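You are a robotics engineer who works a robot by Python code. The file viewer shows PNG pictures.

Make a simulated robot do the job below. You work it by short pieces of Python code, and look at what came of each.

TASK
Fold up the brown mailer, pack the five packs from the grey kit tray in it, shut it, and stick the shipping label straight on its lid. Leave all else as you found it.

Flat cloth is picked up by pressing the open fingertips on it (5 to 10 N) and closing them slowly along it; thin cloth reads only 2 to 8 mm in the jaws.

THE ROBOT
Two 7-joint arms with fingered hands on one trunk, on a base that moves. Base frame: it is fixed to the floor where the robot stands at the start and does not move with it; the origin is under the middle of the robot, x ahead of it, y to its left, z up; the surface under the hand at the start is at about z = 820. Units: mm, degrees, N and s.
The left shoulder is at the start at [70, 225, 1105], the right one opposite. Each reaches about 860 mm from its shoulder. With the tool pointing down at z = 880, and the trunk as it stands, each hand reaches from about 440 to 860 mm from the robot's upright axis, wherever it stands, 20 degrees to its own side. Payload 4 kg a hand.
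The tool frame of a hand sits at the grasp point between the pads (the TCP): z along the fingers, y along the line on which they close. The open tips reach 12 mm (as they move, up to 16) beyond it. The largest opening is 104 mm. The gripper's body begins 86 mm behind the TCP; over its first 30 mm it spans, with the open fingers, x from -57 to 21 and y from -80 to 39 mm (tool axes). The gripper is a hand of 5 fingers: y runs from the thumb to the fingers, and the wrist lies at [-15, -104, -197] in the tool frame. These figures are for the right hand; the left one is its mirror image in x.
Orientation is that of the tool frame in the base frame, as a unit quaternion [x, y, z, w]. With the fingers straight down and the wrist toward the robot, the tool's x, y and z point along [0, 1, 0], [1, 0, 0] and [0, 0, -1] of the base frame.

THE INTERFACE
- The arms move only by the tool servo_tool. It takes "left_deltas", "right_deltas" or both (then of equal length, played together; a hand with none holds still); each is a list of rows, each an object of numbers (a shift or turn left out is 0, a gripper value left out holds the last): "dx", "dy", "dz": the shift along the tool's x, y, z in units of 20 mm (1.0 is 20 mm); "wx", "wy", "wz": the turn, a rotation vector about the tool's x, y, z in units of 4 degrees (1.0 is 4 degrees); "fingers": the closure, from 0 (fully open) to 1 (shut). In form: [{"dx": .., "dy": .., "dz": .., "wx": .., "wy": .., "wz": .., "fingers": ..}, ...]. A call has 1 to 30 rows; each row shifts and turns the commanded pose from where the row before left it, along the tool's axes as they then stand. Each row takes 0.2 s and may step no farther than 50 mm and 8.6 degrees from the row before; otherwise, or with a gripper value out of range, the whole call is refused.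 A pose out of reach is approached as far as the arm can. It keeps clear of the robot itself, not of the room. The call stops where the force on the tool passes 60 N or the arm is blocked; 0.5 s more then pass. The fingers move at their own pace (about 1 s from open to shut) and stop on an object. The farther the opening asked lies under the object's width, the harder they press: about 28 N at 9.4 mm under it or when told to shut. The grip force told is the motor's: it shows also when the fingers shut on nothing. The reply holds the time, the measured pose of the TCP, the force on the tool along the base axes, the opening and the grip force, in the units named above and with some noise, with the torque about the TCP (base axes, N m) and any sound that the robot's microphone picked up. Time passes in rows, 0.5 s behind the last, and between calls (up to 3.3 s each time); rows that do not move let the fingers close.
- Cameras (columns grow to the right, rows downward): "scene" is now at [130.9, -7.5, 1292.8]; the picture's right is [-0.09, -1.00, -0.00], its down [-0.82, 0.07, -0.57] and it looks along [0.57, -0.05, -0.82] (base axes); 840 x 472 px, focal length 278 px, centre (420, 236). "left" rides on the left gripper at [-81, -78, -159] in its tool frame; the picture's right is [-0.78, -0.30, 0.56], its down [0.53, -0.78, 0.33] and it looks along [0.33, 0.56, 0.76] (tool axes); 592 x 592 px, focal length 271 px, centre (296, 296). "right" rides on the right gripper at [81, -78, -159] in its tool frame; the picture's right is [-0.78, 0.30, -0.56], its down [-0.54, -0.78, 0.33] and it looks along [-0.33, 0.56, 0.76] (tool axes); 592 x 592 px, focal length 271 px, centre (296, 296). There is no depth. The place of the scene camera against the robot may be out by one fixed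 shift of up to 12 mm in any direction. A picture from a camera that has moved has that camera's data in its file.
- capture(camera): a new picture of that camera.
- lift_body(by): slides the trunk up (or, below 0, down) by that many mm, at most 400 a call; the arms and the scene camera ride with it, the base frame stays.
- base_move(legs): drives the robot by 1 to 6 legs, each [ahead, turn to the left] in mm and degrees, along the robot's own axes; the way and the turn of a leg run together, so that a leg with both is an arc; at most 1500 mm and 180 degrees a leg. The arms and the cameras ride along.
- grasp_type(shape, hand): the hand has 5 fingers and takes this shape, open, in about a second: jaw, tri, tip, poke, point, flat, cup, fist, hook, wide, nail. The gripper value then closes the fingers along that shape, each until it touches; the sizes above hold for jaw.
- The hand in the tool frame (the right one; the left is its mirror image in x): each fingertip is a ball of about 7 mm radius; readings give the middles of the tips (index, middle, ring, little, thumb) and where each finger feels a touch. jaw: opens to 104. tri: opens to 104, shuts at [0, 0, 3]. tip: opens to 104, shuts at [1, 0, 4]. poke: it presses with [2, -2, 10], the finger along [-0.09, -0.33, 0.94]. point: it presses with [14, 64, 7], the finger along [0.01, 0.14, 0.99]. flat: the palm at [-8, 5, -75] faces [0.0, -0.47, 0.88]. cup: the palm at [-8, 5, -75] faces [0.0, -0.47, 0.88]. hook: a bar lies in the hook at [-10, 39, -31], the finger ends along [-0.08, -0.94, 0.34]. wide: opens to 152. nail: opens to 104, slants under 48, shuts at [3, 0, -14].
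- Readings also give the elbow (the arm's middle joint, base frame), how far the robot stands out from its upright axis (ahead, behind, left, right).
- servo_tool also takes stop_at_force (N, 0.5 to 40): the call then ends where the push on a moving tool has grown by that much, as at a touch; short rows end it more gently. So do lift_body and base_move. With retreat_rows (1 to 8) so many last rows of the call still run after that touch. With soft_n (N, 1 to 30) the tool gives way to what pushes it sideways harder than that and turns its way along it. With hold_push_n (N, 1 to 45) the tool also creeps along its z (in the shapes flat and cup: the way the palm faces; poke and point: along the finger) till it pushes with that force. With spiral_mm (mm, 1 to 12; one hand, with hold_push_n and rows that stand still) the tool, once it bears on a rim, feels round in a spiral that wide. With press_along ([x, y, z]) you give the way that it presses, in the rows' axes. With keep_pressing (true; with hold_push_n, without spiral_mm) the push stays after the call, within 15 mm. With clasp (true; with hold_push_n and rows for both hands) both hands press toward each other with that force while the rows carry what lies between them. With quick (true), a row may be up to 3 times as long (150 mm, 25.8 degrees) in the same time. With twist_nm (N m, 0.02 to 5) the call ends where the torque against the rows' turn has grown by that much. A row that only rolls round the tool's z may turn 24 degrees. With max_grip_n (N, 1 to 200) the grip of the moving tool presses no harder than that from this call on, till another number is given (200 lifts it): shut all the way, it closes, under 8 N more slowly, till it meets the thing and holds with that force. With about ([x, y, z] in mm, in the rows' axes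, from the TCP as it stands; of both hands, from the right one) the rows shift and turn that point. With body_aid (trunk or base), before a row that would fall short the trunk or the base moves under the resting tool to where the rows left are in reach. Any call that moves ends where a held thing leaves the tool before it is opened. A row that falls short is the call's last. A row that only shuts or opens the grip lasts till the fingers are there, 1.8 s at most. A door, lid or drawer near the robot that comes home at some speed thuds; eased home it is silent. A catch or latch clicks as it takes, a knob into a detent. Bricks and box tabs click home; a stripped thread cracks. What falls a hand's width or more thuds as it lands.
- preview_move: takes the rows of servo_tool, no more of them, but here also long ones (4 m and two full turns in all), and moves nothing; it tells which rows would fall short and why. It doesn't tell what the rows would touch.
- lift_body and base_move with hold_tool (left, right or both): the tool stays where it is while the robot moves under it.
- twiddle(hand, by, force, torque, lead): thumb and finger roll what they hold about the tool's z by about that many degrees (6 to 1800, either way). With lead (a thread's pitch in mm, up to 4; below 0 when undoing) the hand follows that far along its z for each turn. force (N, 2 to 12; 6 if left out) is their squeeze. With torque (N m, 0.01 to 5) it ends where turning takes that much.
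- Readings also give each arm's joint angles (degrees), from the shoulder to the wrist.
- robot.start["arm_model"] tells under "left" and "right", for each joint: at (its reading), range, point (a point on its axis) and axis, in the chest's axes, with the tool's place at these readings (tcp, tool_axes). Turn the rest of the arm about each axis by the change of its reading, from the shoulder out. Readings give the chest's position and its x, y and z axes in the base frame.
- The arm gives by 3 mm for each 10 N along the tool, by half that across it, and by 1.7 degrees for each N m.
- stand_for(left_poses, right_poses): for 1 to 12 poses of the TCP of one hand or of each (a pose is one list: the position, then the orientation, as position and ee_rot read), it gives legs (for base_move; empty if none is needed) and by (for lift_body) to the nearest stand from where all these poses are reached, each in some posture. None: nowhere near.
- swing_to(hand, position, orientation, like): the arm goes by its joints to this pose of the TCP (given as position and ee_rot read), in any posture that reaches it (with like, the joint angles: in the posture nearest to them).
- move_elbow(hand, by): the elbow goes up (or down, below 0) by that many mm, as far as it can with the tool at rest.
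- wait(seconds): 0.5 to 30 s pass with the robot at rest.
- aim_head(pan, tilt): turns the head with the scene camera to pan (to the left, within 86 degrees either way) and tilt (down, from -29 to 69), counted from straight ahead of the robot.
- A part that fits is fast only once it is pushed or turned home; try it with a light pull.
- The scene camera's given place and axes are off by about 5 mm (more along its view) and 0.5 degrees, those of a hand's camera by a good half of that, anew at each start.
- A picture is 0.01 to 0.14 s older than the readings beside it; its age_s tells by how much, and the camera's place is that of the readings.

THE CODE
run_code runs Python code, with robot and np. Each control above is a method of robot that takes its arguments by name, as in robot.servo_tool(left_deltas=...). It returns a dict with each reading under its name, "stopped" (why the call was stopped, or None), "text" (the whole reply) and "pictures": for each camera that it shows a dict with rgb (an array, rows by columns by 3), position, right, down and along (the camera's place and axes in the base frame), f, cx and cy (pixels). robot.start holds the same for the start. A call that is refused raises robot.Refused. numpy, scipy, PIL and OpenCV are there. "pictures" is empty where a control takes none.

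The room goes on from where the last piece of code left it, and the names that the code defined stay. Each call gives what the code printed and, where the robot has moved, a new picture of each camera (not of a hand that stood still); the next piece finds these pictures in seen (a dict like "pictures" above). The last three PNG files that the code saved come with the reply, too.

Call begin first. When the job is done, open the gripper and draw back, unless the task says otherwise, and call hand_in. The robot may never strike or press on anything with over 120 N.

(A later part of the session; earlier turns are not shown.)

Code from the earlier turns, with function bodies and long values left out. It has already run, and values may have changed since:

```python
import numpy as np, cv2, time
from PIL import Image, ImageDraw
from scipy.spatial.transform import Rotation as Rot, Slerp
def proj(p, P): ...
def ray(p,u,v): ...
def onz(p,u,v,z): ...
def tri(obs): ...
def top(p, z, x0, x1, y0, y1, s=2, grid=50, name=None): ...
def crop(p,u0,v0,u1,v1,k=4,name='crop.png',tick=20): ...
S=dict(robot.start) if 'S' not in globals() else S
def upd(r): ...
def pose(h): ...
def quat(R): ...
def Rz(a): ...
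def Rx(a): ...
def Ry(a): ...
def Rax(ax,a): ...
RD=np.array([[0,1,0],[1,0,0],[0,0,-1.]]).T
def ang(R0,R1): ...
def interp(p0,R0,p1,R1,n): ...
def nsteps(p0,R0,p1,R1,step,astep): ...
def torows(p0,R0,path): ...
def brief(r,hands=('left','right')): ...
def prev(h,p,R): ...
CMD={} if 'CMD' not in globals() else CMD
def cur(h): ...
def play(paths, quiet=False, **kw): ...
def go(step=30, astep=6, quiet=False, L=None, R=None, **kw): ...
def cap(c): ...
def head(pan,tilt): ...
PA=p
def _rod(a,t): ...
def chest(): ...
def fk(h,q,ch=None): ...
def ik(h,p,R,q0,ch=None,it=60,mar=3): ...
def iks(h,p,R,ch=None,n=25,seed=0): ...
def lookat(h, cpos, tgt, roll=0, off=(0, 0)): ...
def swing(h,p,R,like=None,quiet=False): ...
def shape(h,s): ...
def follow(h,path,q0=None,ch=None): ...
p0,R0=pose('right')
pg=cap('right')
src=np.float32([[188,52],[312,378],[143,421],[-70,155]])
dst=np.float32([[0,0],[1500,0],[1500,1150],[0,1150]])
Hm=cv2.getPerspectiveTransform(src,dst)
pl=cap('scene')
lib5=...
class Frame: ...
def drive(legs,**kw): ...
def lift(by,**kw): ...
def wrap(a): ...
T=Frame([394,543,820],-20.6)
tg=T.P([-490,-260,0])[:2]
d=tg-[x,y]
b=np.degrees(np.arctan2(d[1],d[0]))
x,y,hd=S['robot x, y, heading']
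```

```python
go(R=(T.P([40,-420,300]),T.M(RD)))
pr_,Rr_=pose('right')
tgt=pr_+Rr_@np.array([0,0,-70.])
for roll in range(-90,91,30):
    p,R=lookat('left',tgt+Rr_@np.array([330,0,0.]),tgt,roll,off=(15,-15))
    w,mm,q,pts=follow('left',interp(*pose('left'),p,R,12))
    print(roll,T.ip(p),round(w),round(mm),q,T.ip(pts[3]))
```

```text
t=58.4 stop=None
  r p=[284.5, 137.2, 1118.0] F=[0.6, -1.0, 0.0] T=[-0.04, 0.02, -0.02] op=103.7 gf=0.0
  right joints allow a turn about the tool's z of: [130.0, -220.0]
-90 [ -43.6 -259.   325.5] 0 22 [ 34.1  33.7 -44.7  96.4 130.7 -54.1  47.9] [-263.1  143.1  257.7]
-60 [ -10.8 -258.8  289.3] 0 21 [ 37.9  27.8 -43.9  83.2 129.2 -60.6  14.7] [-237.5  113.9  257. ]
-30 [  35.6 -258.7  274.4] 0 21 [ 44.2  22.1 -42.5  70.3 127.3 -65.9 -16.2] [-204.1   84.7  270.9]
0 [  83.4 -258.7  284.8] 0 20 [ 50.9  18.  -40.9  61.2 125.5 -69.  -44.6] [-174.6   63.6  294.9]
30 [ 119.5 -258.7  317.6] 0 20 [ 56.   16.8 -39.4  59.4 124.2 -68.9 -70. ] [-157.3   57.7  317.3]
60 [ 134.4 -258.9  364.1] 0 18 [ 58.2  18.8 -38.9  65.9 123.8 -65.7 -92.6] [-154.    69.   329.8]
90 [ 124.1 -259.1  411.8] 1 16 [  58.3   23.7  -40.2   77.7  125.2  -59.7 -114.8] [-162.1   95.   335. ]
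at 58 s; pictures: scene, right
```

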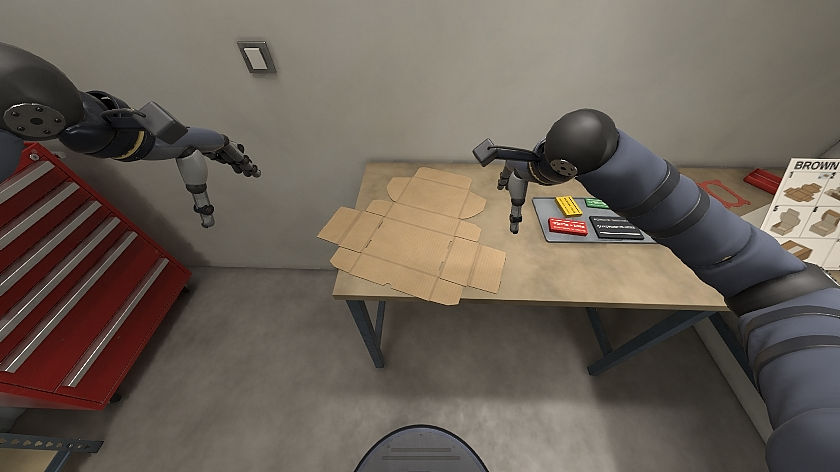

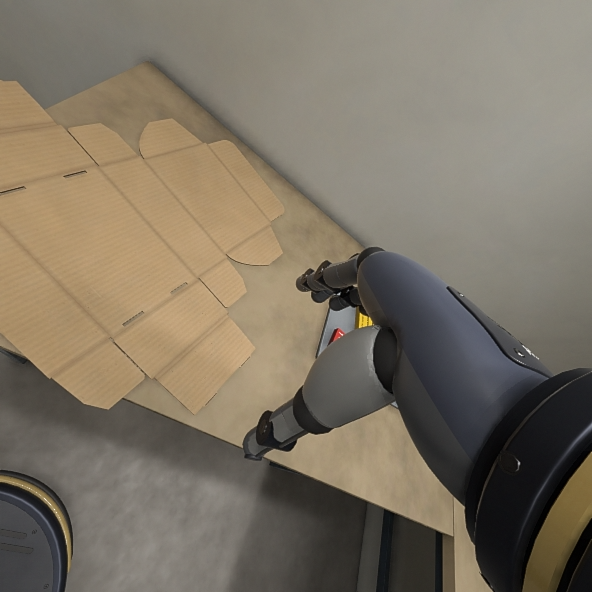

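```python
lib6 = r'''
def plane(p,o,ex,ey,a0,a1,b0,b1,s=2,grid=20,name=None,label=None):
    # picture right = ex (a), picture down = ey (b)
    W=int((a1-a0)*s); H=int((b1-b0)*s)
    aa,bb=np.meshgrid(a0+np.arange(W)/s,b0+np.arange(H)/s)
    P=np.asarray(o,float)+aa[...,None]*np.asarray(ex,float)+bb[...,None]*np.asarray(ey,float)
    uv=proj(p,P).astype(np.float32)-0.5
    uv[((P-p['position'])@p['along'])<1]=-100
    out=cv2.remap(p['rgb'],uv[...,0],uv[...,1],cv2.INTER_CUBIC)
    if grid:
        ov=out.copy()
        A=np.arange(np.ceil(a0/grid)*grid,a1,grid); B=np.arange(np.ceil(b0/grid)*grid,b1,grid)
        for a in A: c=int(round((a-a0)*s)); cv2.line(ov,(c,0),(c,H),(0,255,255),1)
        for b in B: r=int(round((b-b0)*s)); cv2.line(ov,(0,r),(W,r),(0,255,255),1)
        out=cv2.addWeighted(ov,0.22,out,0.78,0)
        k=1 if grid*s>=38 else 2
        for a in A[::k]: c=int(round((a-a0)*s)); cv2.putText(out,str(int(a)),(c+1,11),0,0.36,(0,255,255),1)
        for b in B[::k]: r=int(round((b-b0)*s)); cv2.putText(out,str(int(b)),(1,r-2),0,0.36,(0,255,255),1)
    if label: cv2.putText(out,label,(W//2-30,H-10),0,0.7,(255,255,0),2)
    if name: Image.fromarray(out).save(name)
    return out
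def fing(h,f,n=1,**kw):
    p,R=cur(h); return play({h:[(p,R,f)]*n},**kw)
def sheet(ims,cols,name):
    while len(ims)%cols: ims.append(np.zeros_like(ims[0]))
    Image.fromarray(np.vstack([np.hstack(ims[i:i+cols]) for i in range(0,len(ims),cols)])).save(name)
'''
open('lib6.py','w').write(lib6); exec(lib6)
p,R=lookat('left',tgt+Rr_@np.array([330,0,0.]),tgt,0,off=(15,-15))
go(L=(p,R))
SH={}
def shoot(nm):
    pc=cap('left'); ps=cap('scene'); pp,RR=pose('right'); SH[nm]=(pc,ps,pp,RR,S['right_fingertips'])
    return plane(pc,pp,RR[:,1],RR[:,2],-140,130,-220,40,s=2,label=nm)
ims=[shoot('jaw')]
fing('right',1.0,quiet=True); ims.append(shoot('jaw1')); print(S['right_fingertips'])
fing('right',0.0,quiet=True)
for s in ('poke','point','flat','hook'):
    shape('right',s); ims.append(shoot(s))
sheet(ims,3,'a.png')
```

```text
t=61.7 stop=None
  l p=[378.7, 273.4, 1101.3] F=[1.1, -0.4, -0.1] T=[0.02, -0.01, 0.04] op=103.7 gf=0.0
  left joints allow a turn about the tool's z of: [30.0, -180.0]
[[5.9, 3.2, 4.1], [-11.3, 1.9, 2.1], [-27.2, 4.3, 0.0], [-43.8, 5.9, -11.9], [0.2, -5.8, 3.1]]
right poke None [[1.4, 4.0, 4.4], [-8.9, -3.9, -44.0], [-24.3, -7.1, -49.3], [-38.3, -7.3, -57.4], [12.3, 0.7, -37.6]]
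right point None [[13.6, 67.1, -1.9], [-9.5, -8.0, -51.6], [-25.3, -10.9, -56.8], [-38.3, -10.9, -62.2], [18.7, 33.1, -28.1]]
right flat None [[12.3, 94.2, -22.9], [-11.4, 102.0, -15.6], [-31.8, 88.3, -14.9], [-55.5, 66.1, -27.9], [42.3, 56.6, -46.7]]
right hook None [[8.5, 35.0, -15.1], [-9.5, 40.7, -8.2], [-29.1, 33.1, -15.0], [-47.3, 25.9, -28.6], [46.9, 50.6, -43.3]]
at 72 s; pictures: scene, right, left, a.png
```

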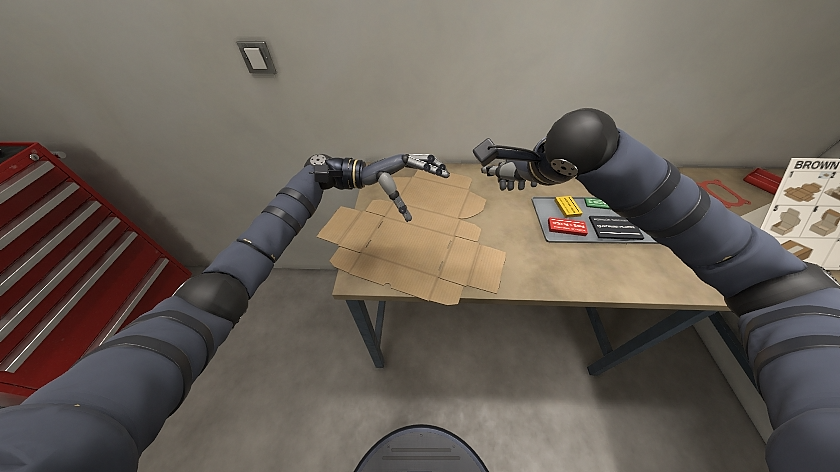

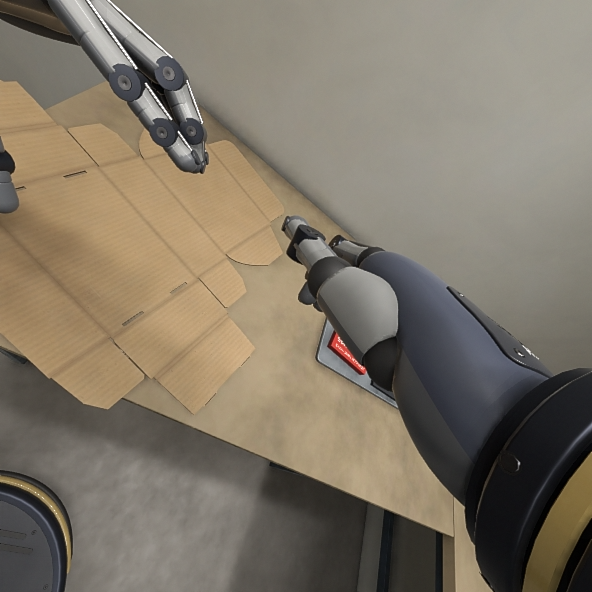

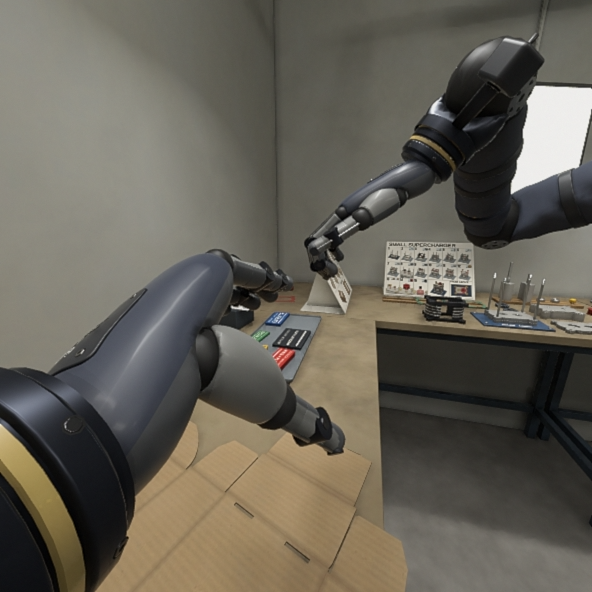

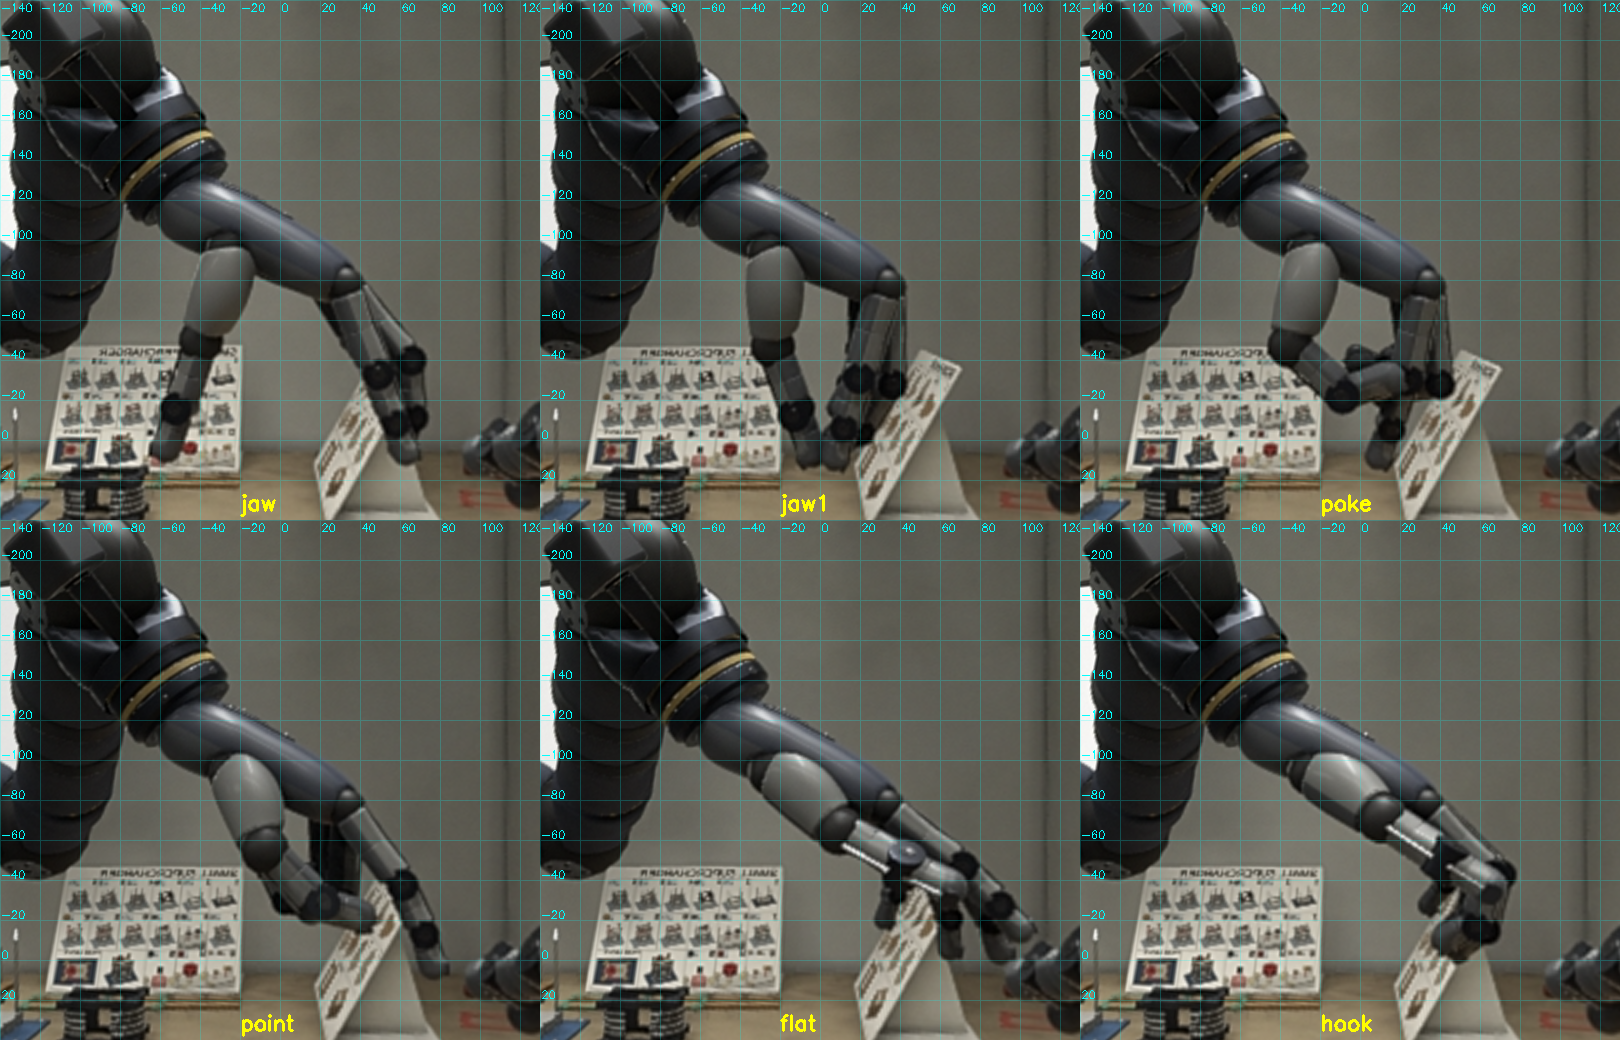

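```python
shape('right','jaw')
VIEWS=[]
def snap(c,keep=True):
    p=cap(c); p=dict(p); p['cam']=c
    if c!='scene': p['tool']=pose(c)
    else: p['head']=list(S['head pan, tilt']); p['chest']=chest()
    if keep: VIEWS.append(p)
    return p
def Tp(x,y,z): return T.P([x,y,z])
go(R=(Tp(0,-620,330),T.M(RD)),L=(Tp(50,-40,250),T.M(RD)),quiet=True)
ims=[]
for pos,R in [((50,-40,250),RD),((120,-60,130),Rz(-30)@Ry(20)@RD),((150,-50,150),Rz(-80)@Ry(10)@RD),((200,-170,140),Rz(25)@RD),((130,-260,170),Rz(-50)@Ry(25)@RD)]:
    go(L=(Tp(*pos),T.M(R)),quiet=True); robot.wait(seconds=0.5)
    p=snap('left'); ims.append(cv2.resize(p['rgb'],(500,500)))
go(L=(Tp(0,80,330),T.M(RD)),quiet=True)
for pos,R in [((30,-400,250),RD),((100,-360,130),Rz(30)@Ry(20)@RD),((150,-350,150),Rz(80)@Ry(10)@RD),((180,-250,150),Rz(50)@Ry(25)@RD)]:
    go(R=(Tp(*pos),T.M(R)),quiet=True); robot.wait(seconds=0.5)
    p=snap('right'); ims.append(cv2.resize(p['rgb'],(500,500)))
go(R=(Tp(0,-620,330),T.M(RD)),quiet=True)
sheet(ims,3,'a.png'); snap('scene');
```

```text
right jaw None [[5.5, 56.5, 3.1], [-10.7, 58.2, 2.9], [-26.9, 57.5, 0.1], [-43.9, 56.8, -19.9], [5.9, -55.1, 3.1]]
!! off right [  1.3 -14.8  -9. ] 2.0
at 110 s; pictures: scene, right, left, a.png
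```

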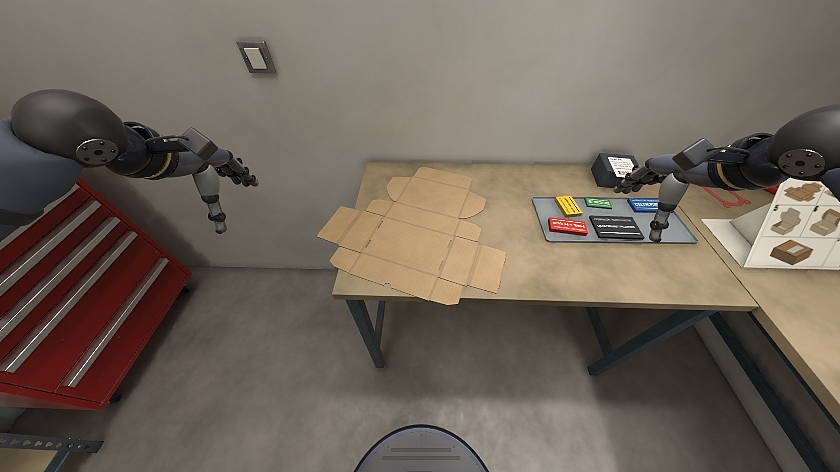

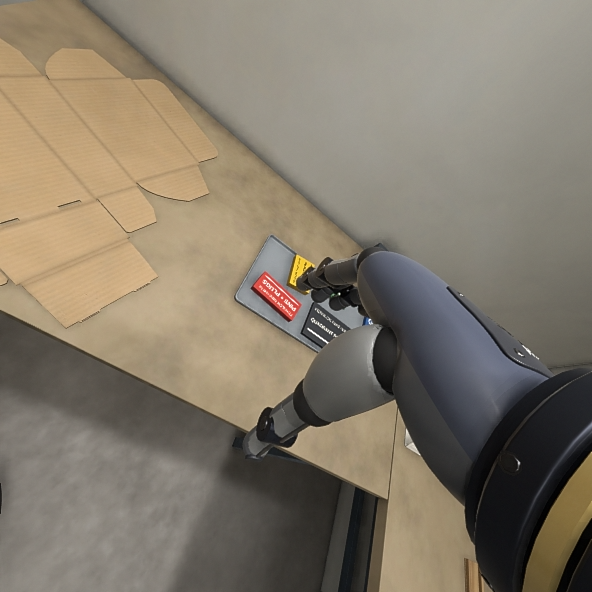

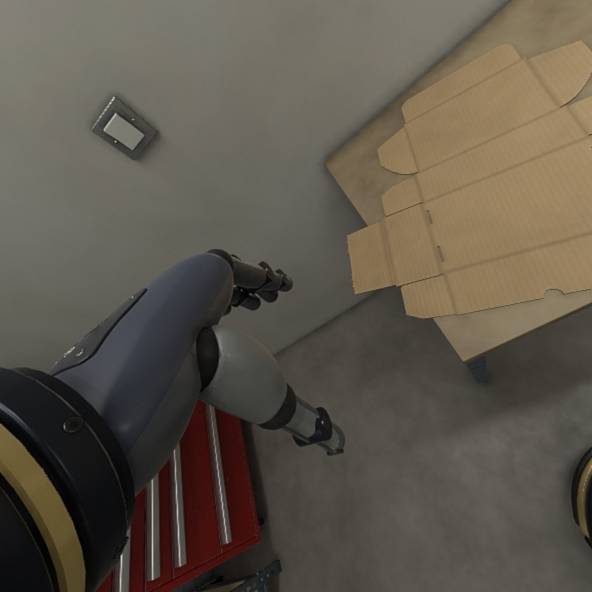

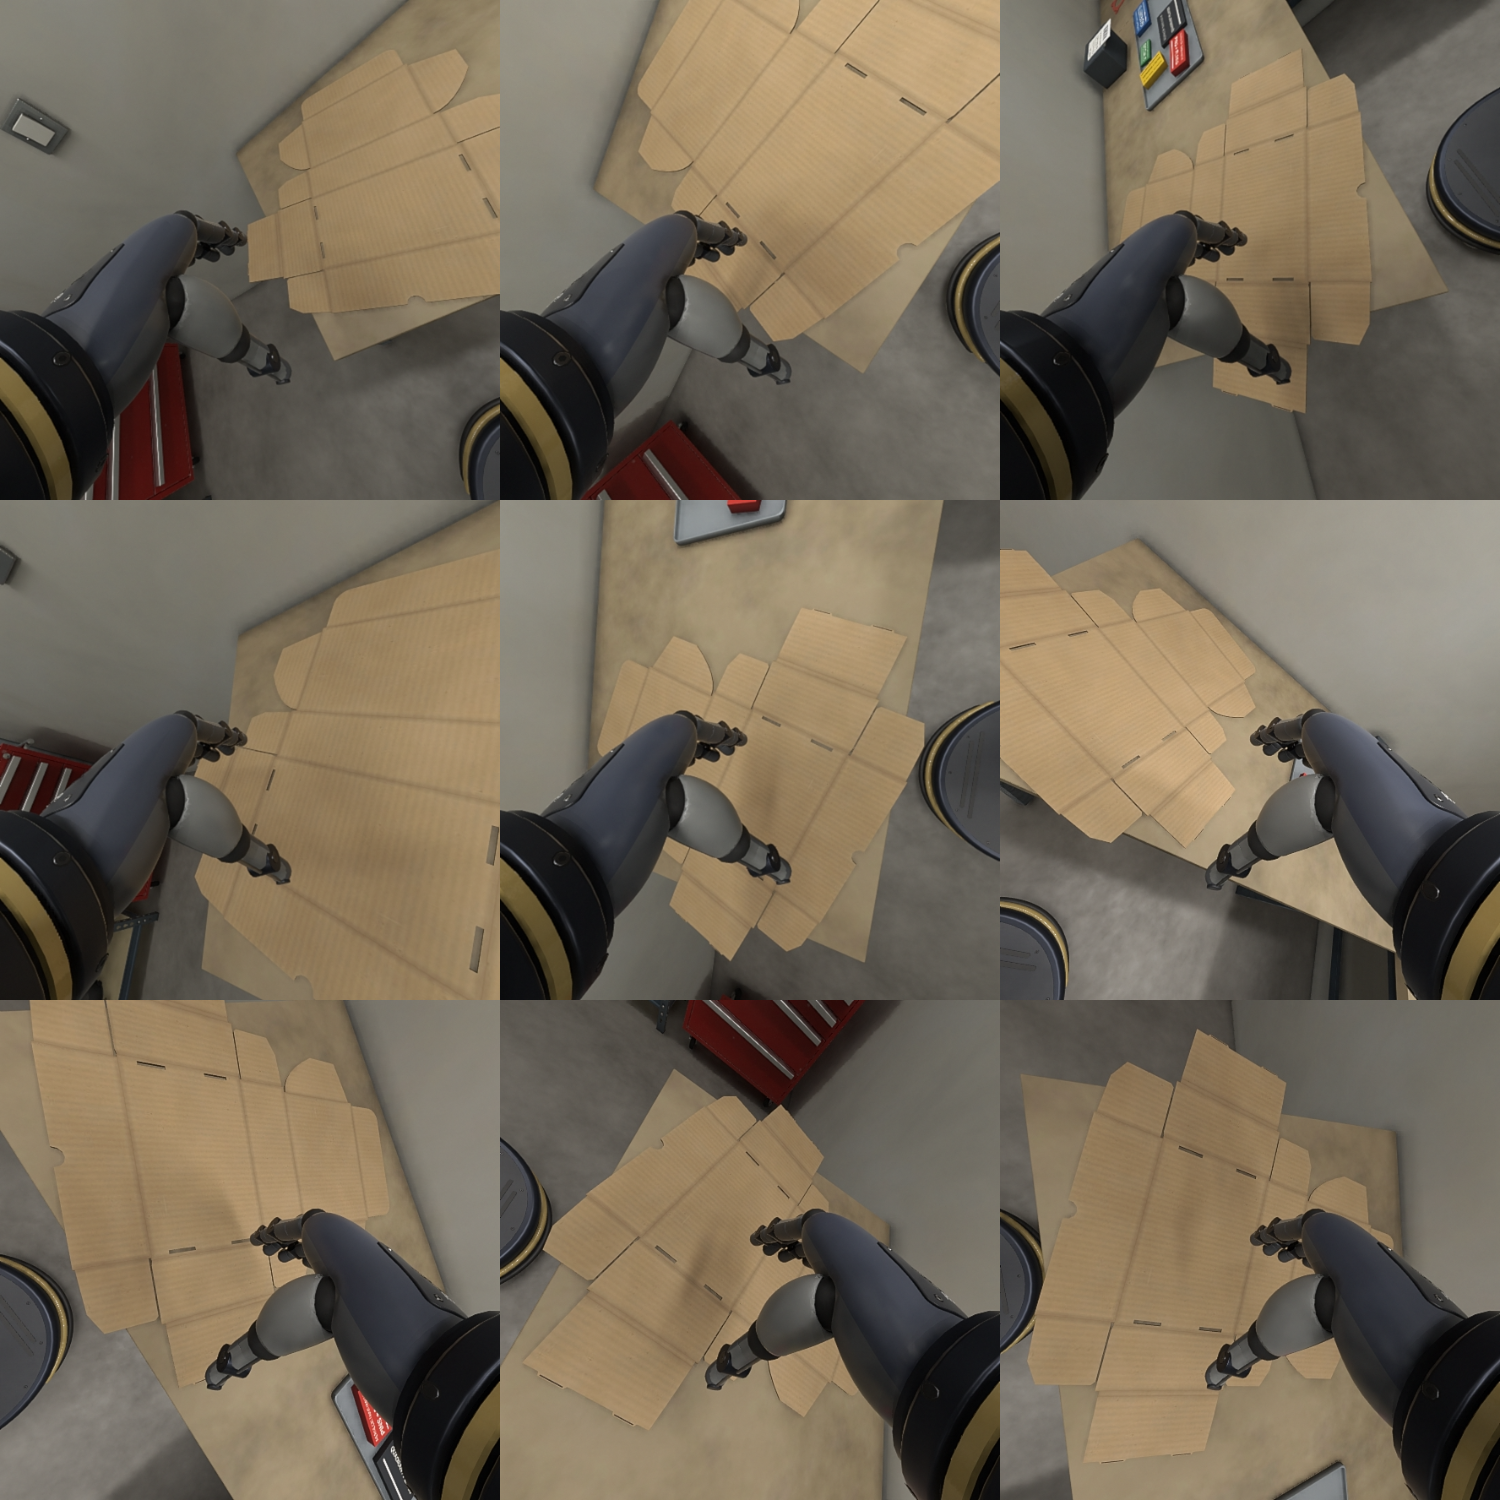

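```python
B=Frame([485,295,820],-39.8)
top(B.cam(VIEWS[8]),2,-180,400,-300,300,s=2.4,grid=20,name='a.png');
top(B.cam(VIEWS[1]),2,-180,400,-300,300,s=2.4,grid=20,name='b.png');
```

```text
at 110 s; pictures: a.png, b.png
```

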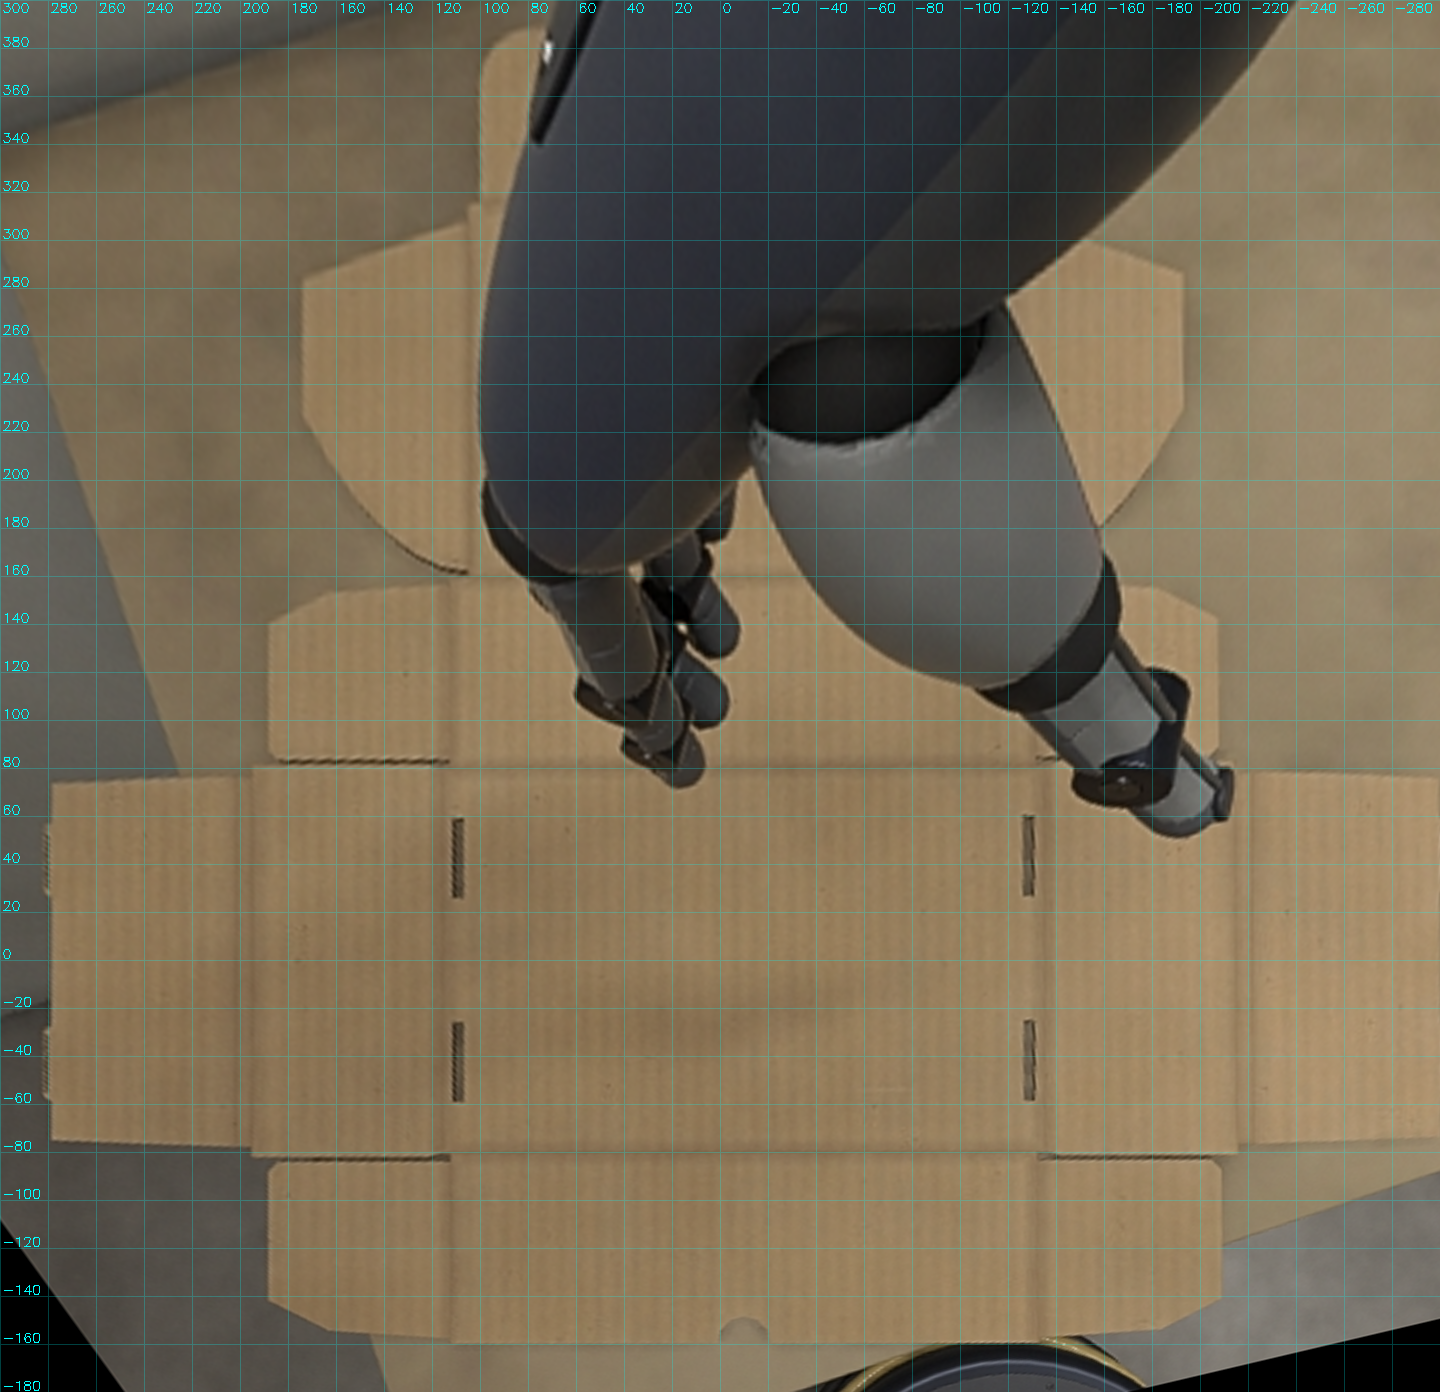

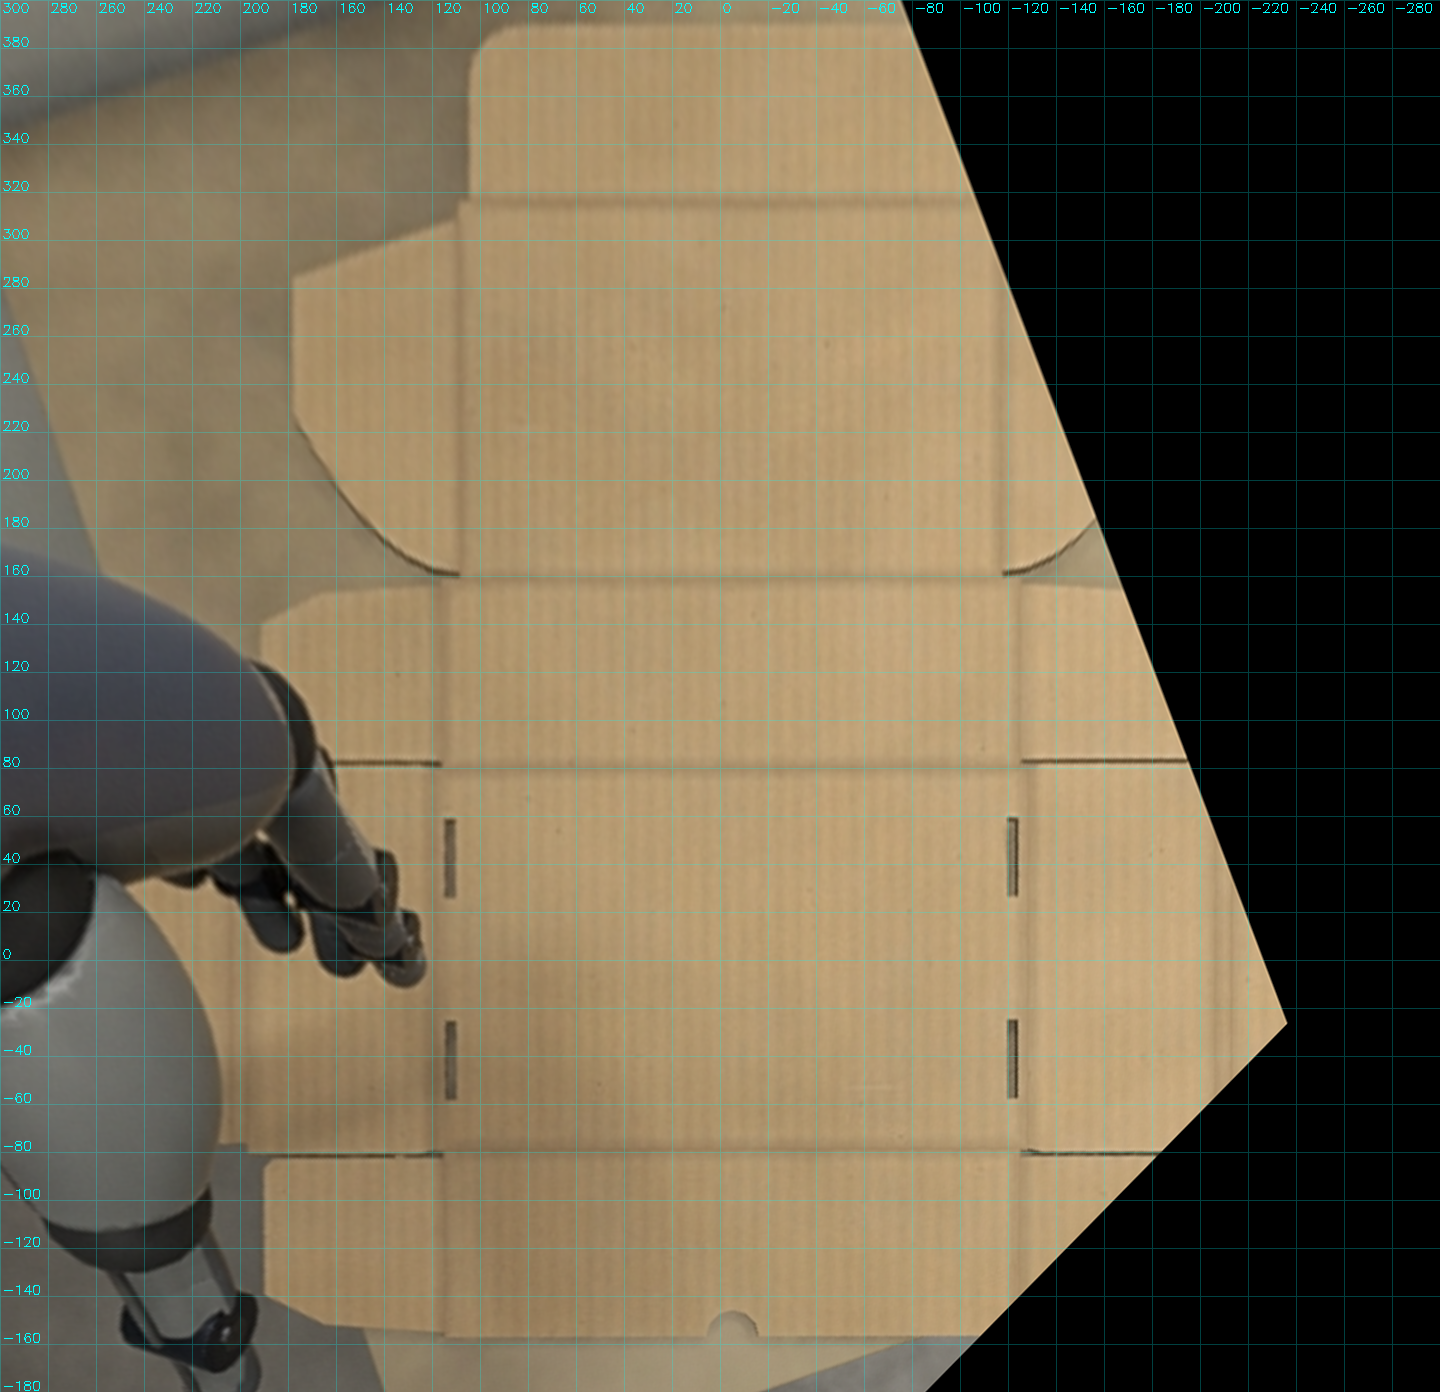

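```python
from scipy.optimize import least_squares
poly=np.array([(0,360),(50,363),(195,240),(300,265),(303,308),(240,320),(303,382),(355,428),(348,463),(258,440),(198,415),(140,500),(95,592),(0,592)])
MASK={}
m=np.full((592,592),255,np.uint8); cv2.fillPoly(m,[poly],0); m=cv2.erode(m,np.ones((5,5))); MASK['left']=m; MASK['right']=m[:,::-1].copy(); MASK['scene']=np.full((472,840),255,np.uint8)
feats=[(43,111),(-42,111),(43,-125),(-42,-125),(-150,-7),(161,107),(161,-121),(285,176),(285,-190),(313,105),(313,-119),(385,97),(385,-111),(82,190),(-82,192),(82,-206),(-82,-208),(-143,185),(-143,-200),(145,185),(145,-200),(74,279),(-74,279),(74,-294),(-74,-294),(82,116),(-82,116),(82,-130),(-82,-130)]
def patch(p,f,r,s=2):
    pc=B.cam(p); a=top(pc,2,f[0]-r,f[0]+r,f[1]-r,f[1]+r,s=s,grid=0).astype(np.float32)
    q=dict(pc); q['rgb']=MASK[p['cam']]; mk=top(q,2,f[0]-r,f[0]+r,f[1]-r,f[1]+r,s=s,grid=0)
    g=np.log(a[...,0]+10)+ (np.log(a[...,0]+10)-np.log(a[...,1]+10))*3
    g=cv2.GaussianBlur(g,(0,0),1.6)-cv2.GaussianBlur(g,(0,0),12)
    return g,mk.min()>200
OBS=[]
V=VIEWS
for j,f in enumerate(feats):
    c=[]
    for i,p in enumerate(V):
        g,ok=patch(p,f,24)
        if ok:
            d=B.P([f[0],f[1],2])-p['position']; c.append((np.linalg.norm(d)**2/abs(d[2]),i))
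    if len(c)<3: continue
    c.sort(); ref=c[0][1]; gr,_=patch(V[ref],f,40); tp=gr[40:-40,40:-40]
    for _,i in c:
        g,_=patch(V[i],f,40); res=cv2.matchTemplate(g,tp,cv2.TM_CCOEFF_NORMED)
        _,mx,_,(u,v)=cv2.minMaxLoc(res)
        if mx<0.72 or min(u,v)<1 or max(u,v)>=res.shape[0]-1: continue
        du=0.5*(res[v,u-1]-res[v,u+1])/(res[v,u-1]-2*mx+res[v,u+1]); dv=0.5*(res[v-1,u]-res[v+1,u])/(res[v-1,u]-2*mx+res[v+1,u])
        X=B.P([f[0]-(v+dv-40)/2,f[1]-(u+du-40)/2,2]); OBS.append((i,j,proj(V[i],X)))
print(len(OBS),[sum(o[0]==i for o in OBS) for i in range(len(V))])
def corr(p,x):
    q=dict(p); C=np.stack([p['right'],p['down'],p['along']],1)
    q['position']=p['position']+C@x[:3]; C=C@Rot.from_rotvec(np.radians(x[3:6])).as_matrix()
    q['right'],q['down'],q['along']=C.T; return q
ci={'left':0,'right':6,'scene':12}
def resid(x):
    Vc=[corr(p,x[ci[p['cam']]:ci[p['cam']]+6]) for p in V]; F=x[19:].reshape(-1,2)
    r=[proj(Vc[i],B.P([*F[j],x[18]]))-uv for i,j,uv in OBS]
    return np.r_[np.ravel(r)/0.5, x[:12]/np.tile([3,3,3,.4,.4,.4],2), x[12:18]/[9,9,9,.6,.6,.6],(F-feats).ravel()/30]
sol=least_squares(resid,np.r_[np.zeros(18),2,np.ravel(feats)],loss='soft_l1')
x=sol.x; print(np.round(x[:18].reshape(3,6),2).tolist(),'z',x[18]); r=resid(x)[:2*len(OBS)]*0.5; print('rms',np.sqrt((r**2).mean()),np.median(abs(r)))
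cov=np.linalg.inv(sol.jac.T@sol.jac); print(np.round(np.sqrt(np.diag(cov))[:19],2).tolist())
print((x[19:].reshape(-1,2)-feats).mean(0))
```

```text
172 [20, 11, 18, 6, 16, 23, 17, 15, 18, 28]
[[0.87, -1.72, 1.71, -0.07, 0.26, 0.27], [-3.83, -3.24, 6.27, -0.1, 0.58, 0.21], [-1.16, 6.54, 6.26, -0.08, -0.0, 0.36]] z 1.5780580806924562
rms 0.42133918058068404 0.22156150915927242
[0.48, 0.46, 0.57, 0.06, 0.05, 0.05, 0.56, 0.49, 0.56, 0.06, 0.06, 0.05, 3.08, 3.1, 1.82, 0.2, 0.19, 0.11, 0.53]
[-0.5  0. ]
at 110 s; pictures: none, as the robot has not moved
```

```python
CAL={k:x[v:v+6].copy() for k,v in ci.items()}
def snap(c,keep=False):
    p=corr(cap(c),CAL[c]); p['cam']=c
    if c!='scene': p['tool']=pose(c); p['tips']=np.array(S[c+'_fingertips'])
    return p
def fix(c): 
    p=corr(seen[c],CAL[c]); p['cam']=c; return p
ims=[]
for h in('left','right'):
    raw=cap(h); pc=corr(raw,CAL[h]); pp,RR=pose(h); tips=pp+np.array(S[h+'_fingertips'])@RR.T
    u0,v0=(230,240) if h=='left' else (220,240)
    a=crop(raw,u0,v0,u0+140,v0+230,4,None)
    for q,col in((raw,(255,0,0)),(pc,(0,255,0))):
        for t in tips:
            uv=proj(q,t); cv2.circle(a,(int((uv[0]-u0)*4),int((uv[1]-v0)*4)),int(4*7*271/((t-q['position'])@q['along'])),col,1)
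    ims.append(a)
sheet(ims,2,'a.png')
VC=[dict(corr(p,CAL[p['cam']])) for p in VIEWS]
def mosaic(views,F,z,x0,x1,y0,y1,s,name,grid=20):
    acc=0;w=0
    for p in views:
        pc=F.cam(p); a=top(pc,z,x0,x1,y0,y1,s,grid=0).astype(float); q=dict(pc); q['rgb']=MASK[p['cam']]; mk=(top(q,z,x0,x1,y0,y1,s,grid=0)>200)[...,None]
        acc=acc+a*mk; w=w+mk
    out=(acc/np.maximum(w,1)).astype(np.uint8); H,W=out.shape[:2]; ov=out.copy()
    for xx in np.arange(np.ceil(x0/grid)*grid,x1+1,grid):
        r=int(round((x1-xx)*s)); cv2.line(ov,(0,r),(W,r),(0,255,255),1); cv2.putText(out,str(int(xx)),(2,r-2),0,0.4,(0,255,255),1)
    for yy in np.arange(np.ceil(y0/grid)*grid,y1+1,grid):
        c=int(round((y1-yy)*s)); cv2.line(ov,(c,0),(c,H),(0,255,255),1); cv2.putText(out,str(int(yy)),(c+2,12),0,0.4,(0,255,255),1)
    out=cv2.addWeighted(ov,0.15,out,0.85,0); Image.fromarray(out).save(name); return out
B=Frame(B.P([0,-7,0]),-39.8)
mosaic(VC[:9],B,1.6,-180,400,-300,300,2.4,'b.png');
mosaic(VC[:9],T,0,-60,640,-700,120,1.7,'c.png',grid=50);
```

```text
at 112 s; pictures: a.png, b.png, c.png
```

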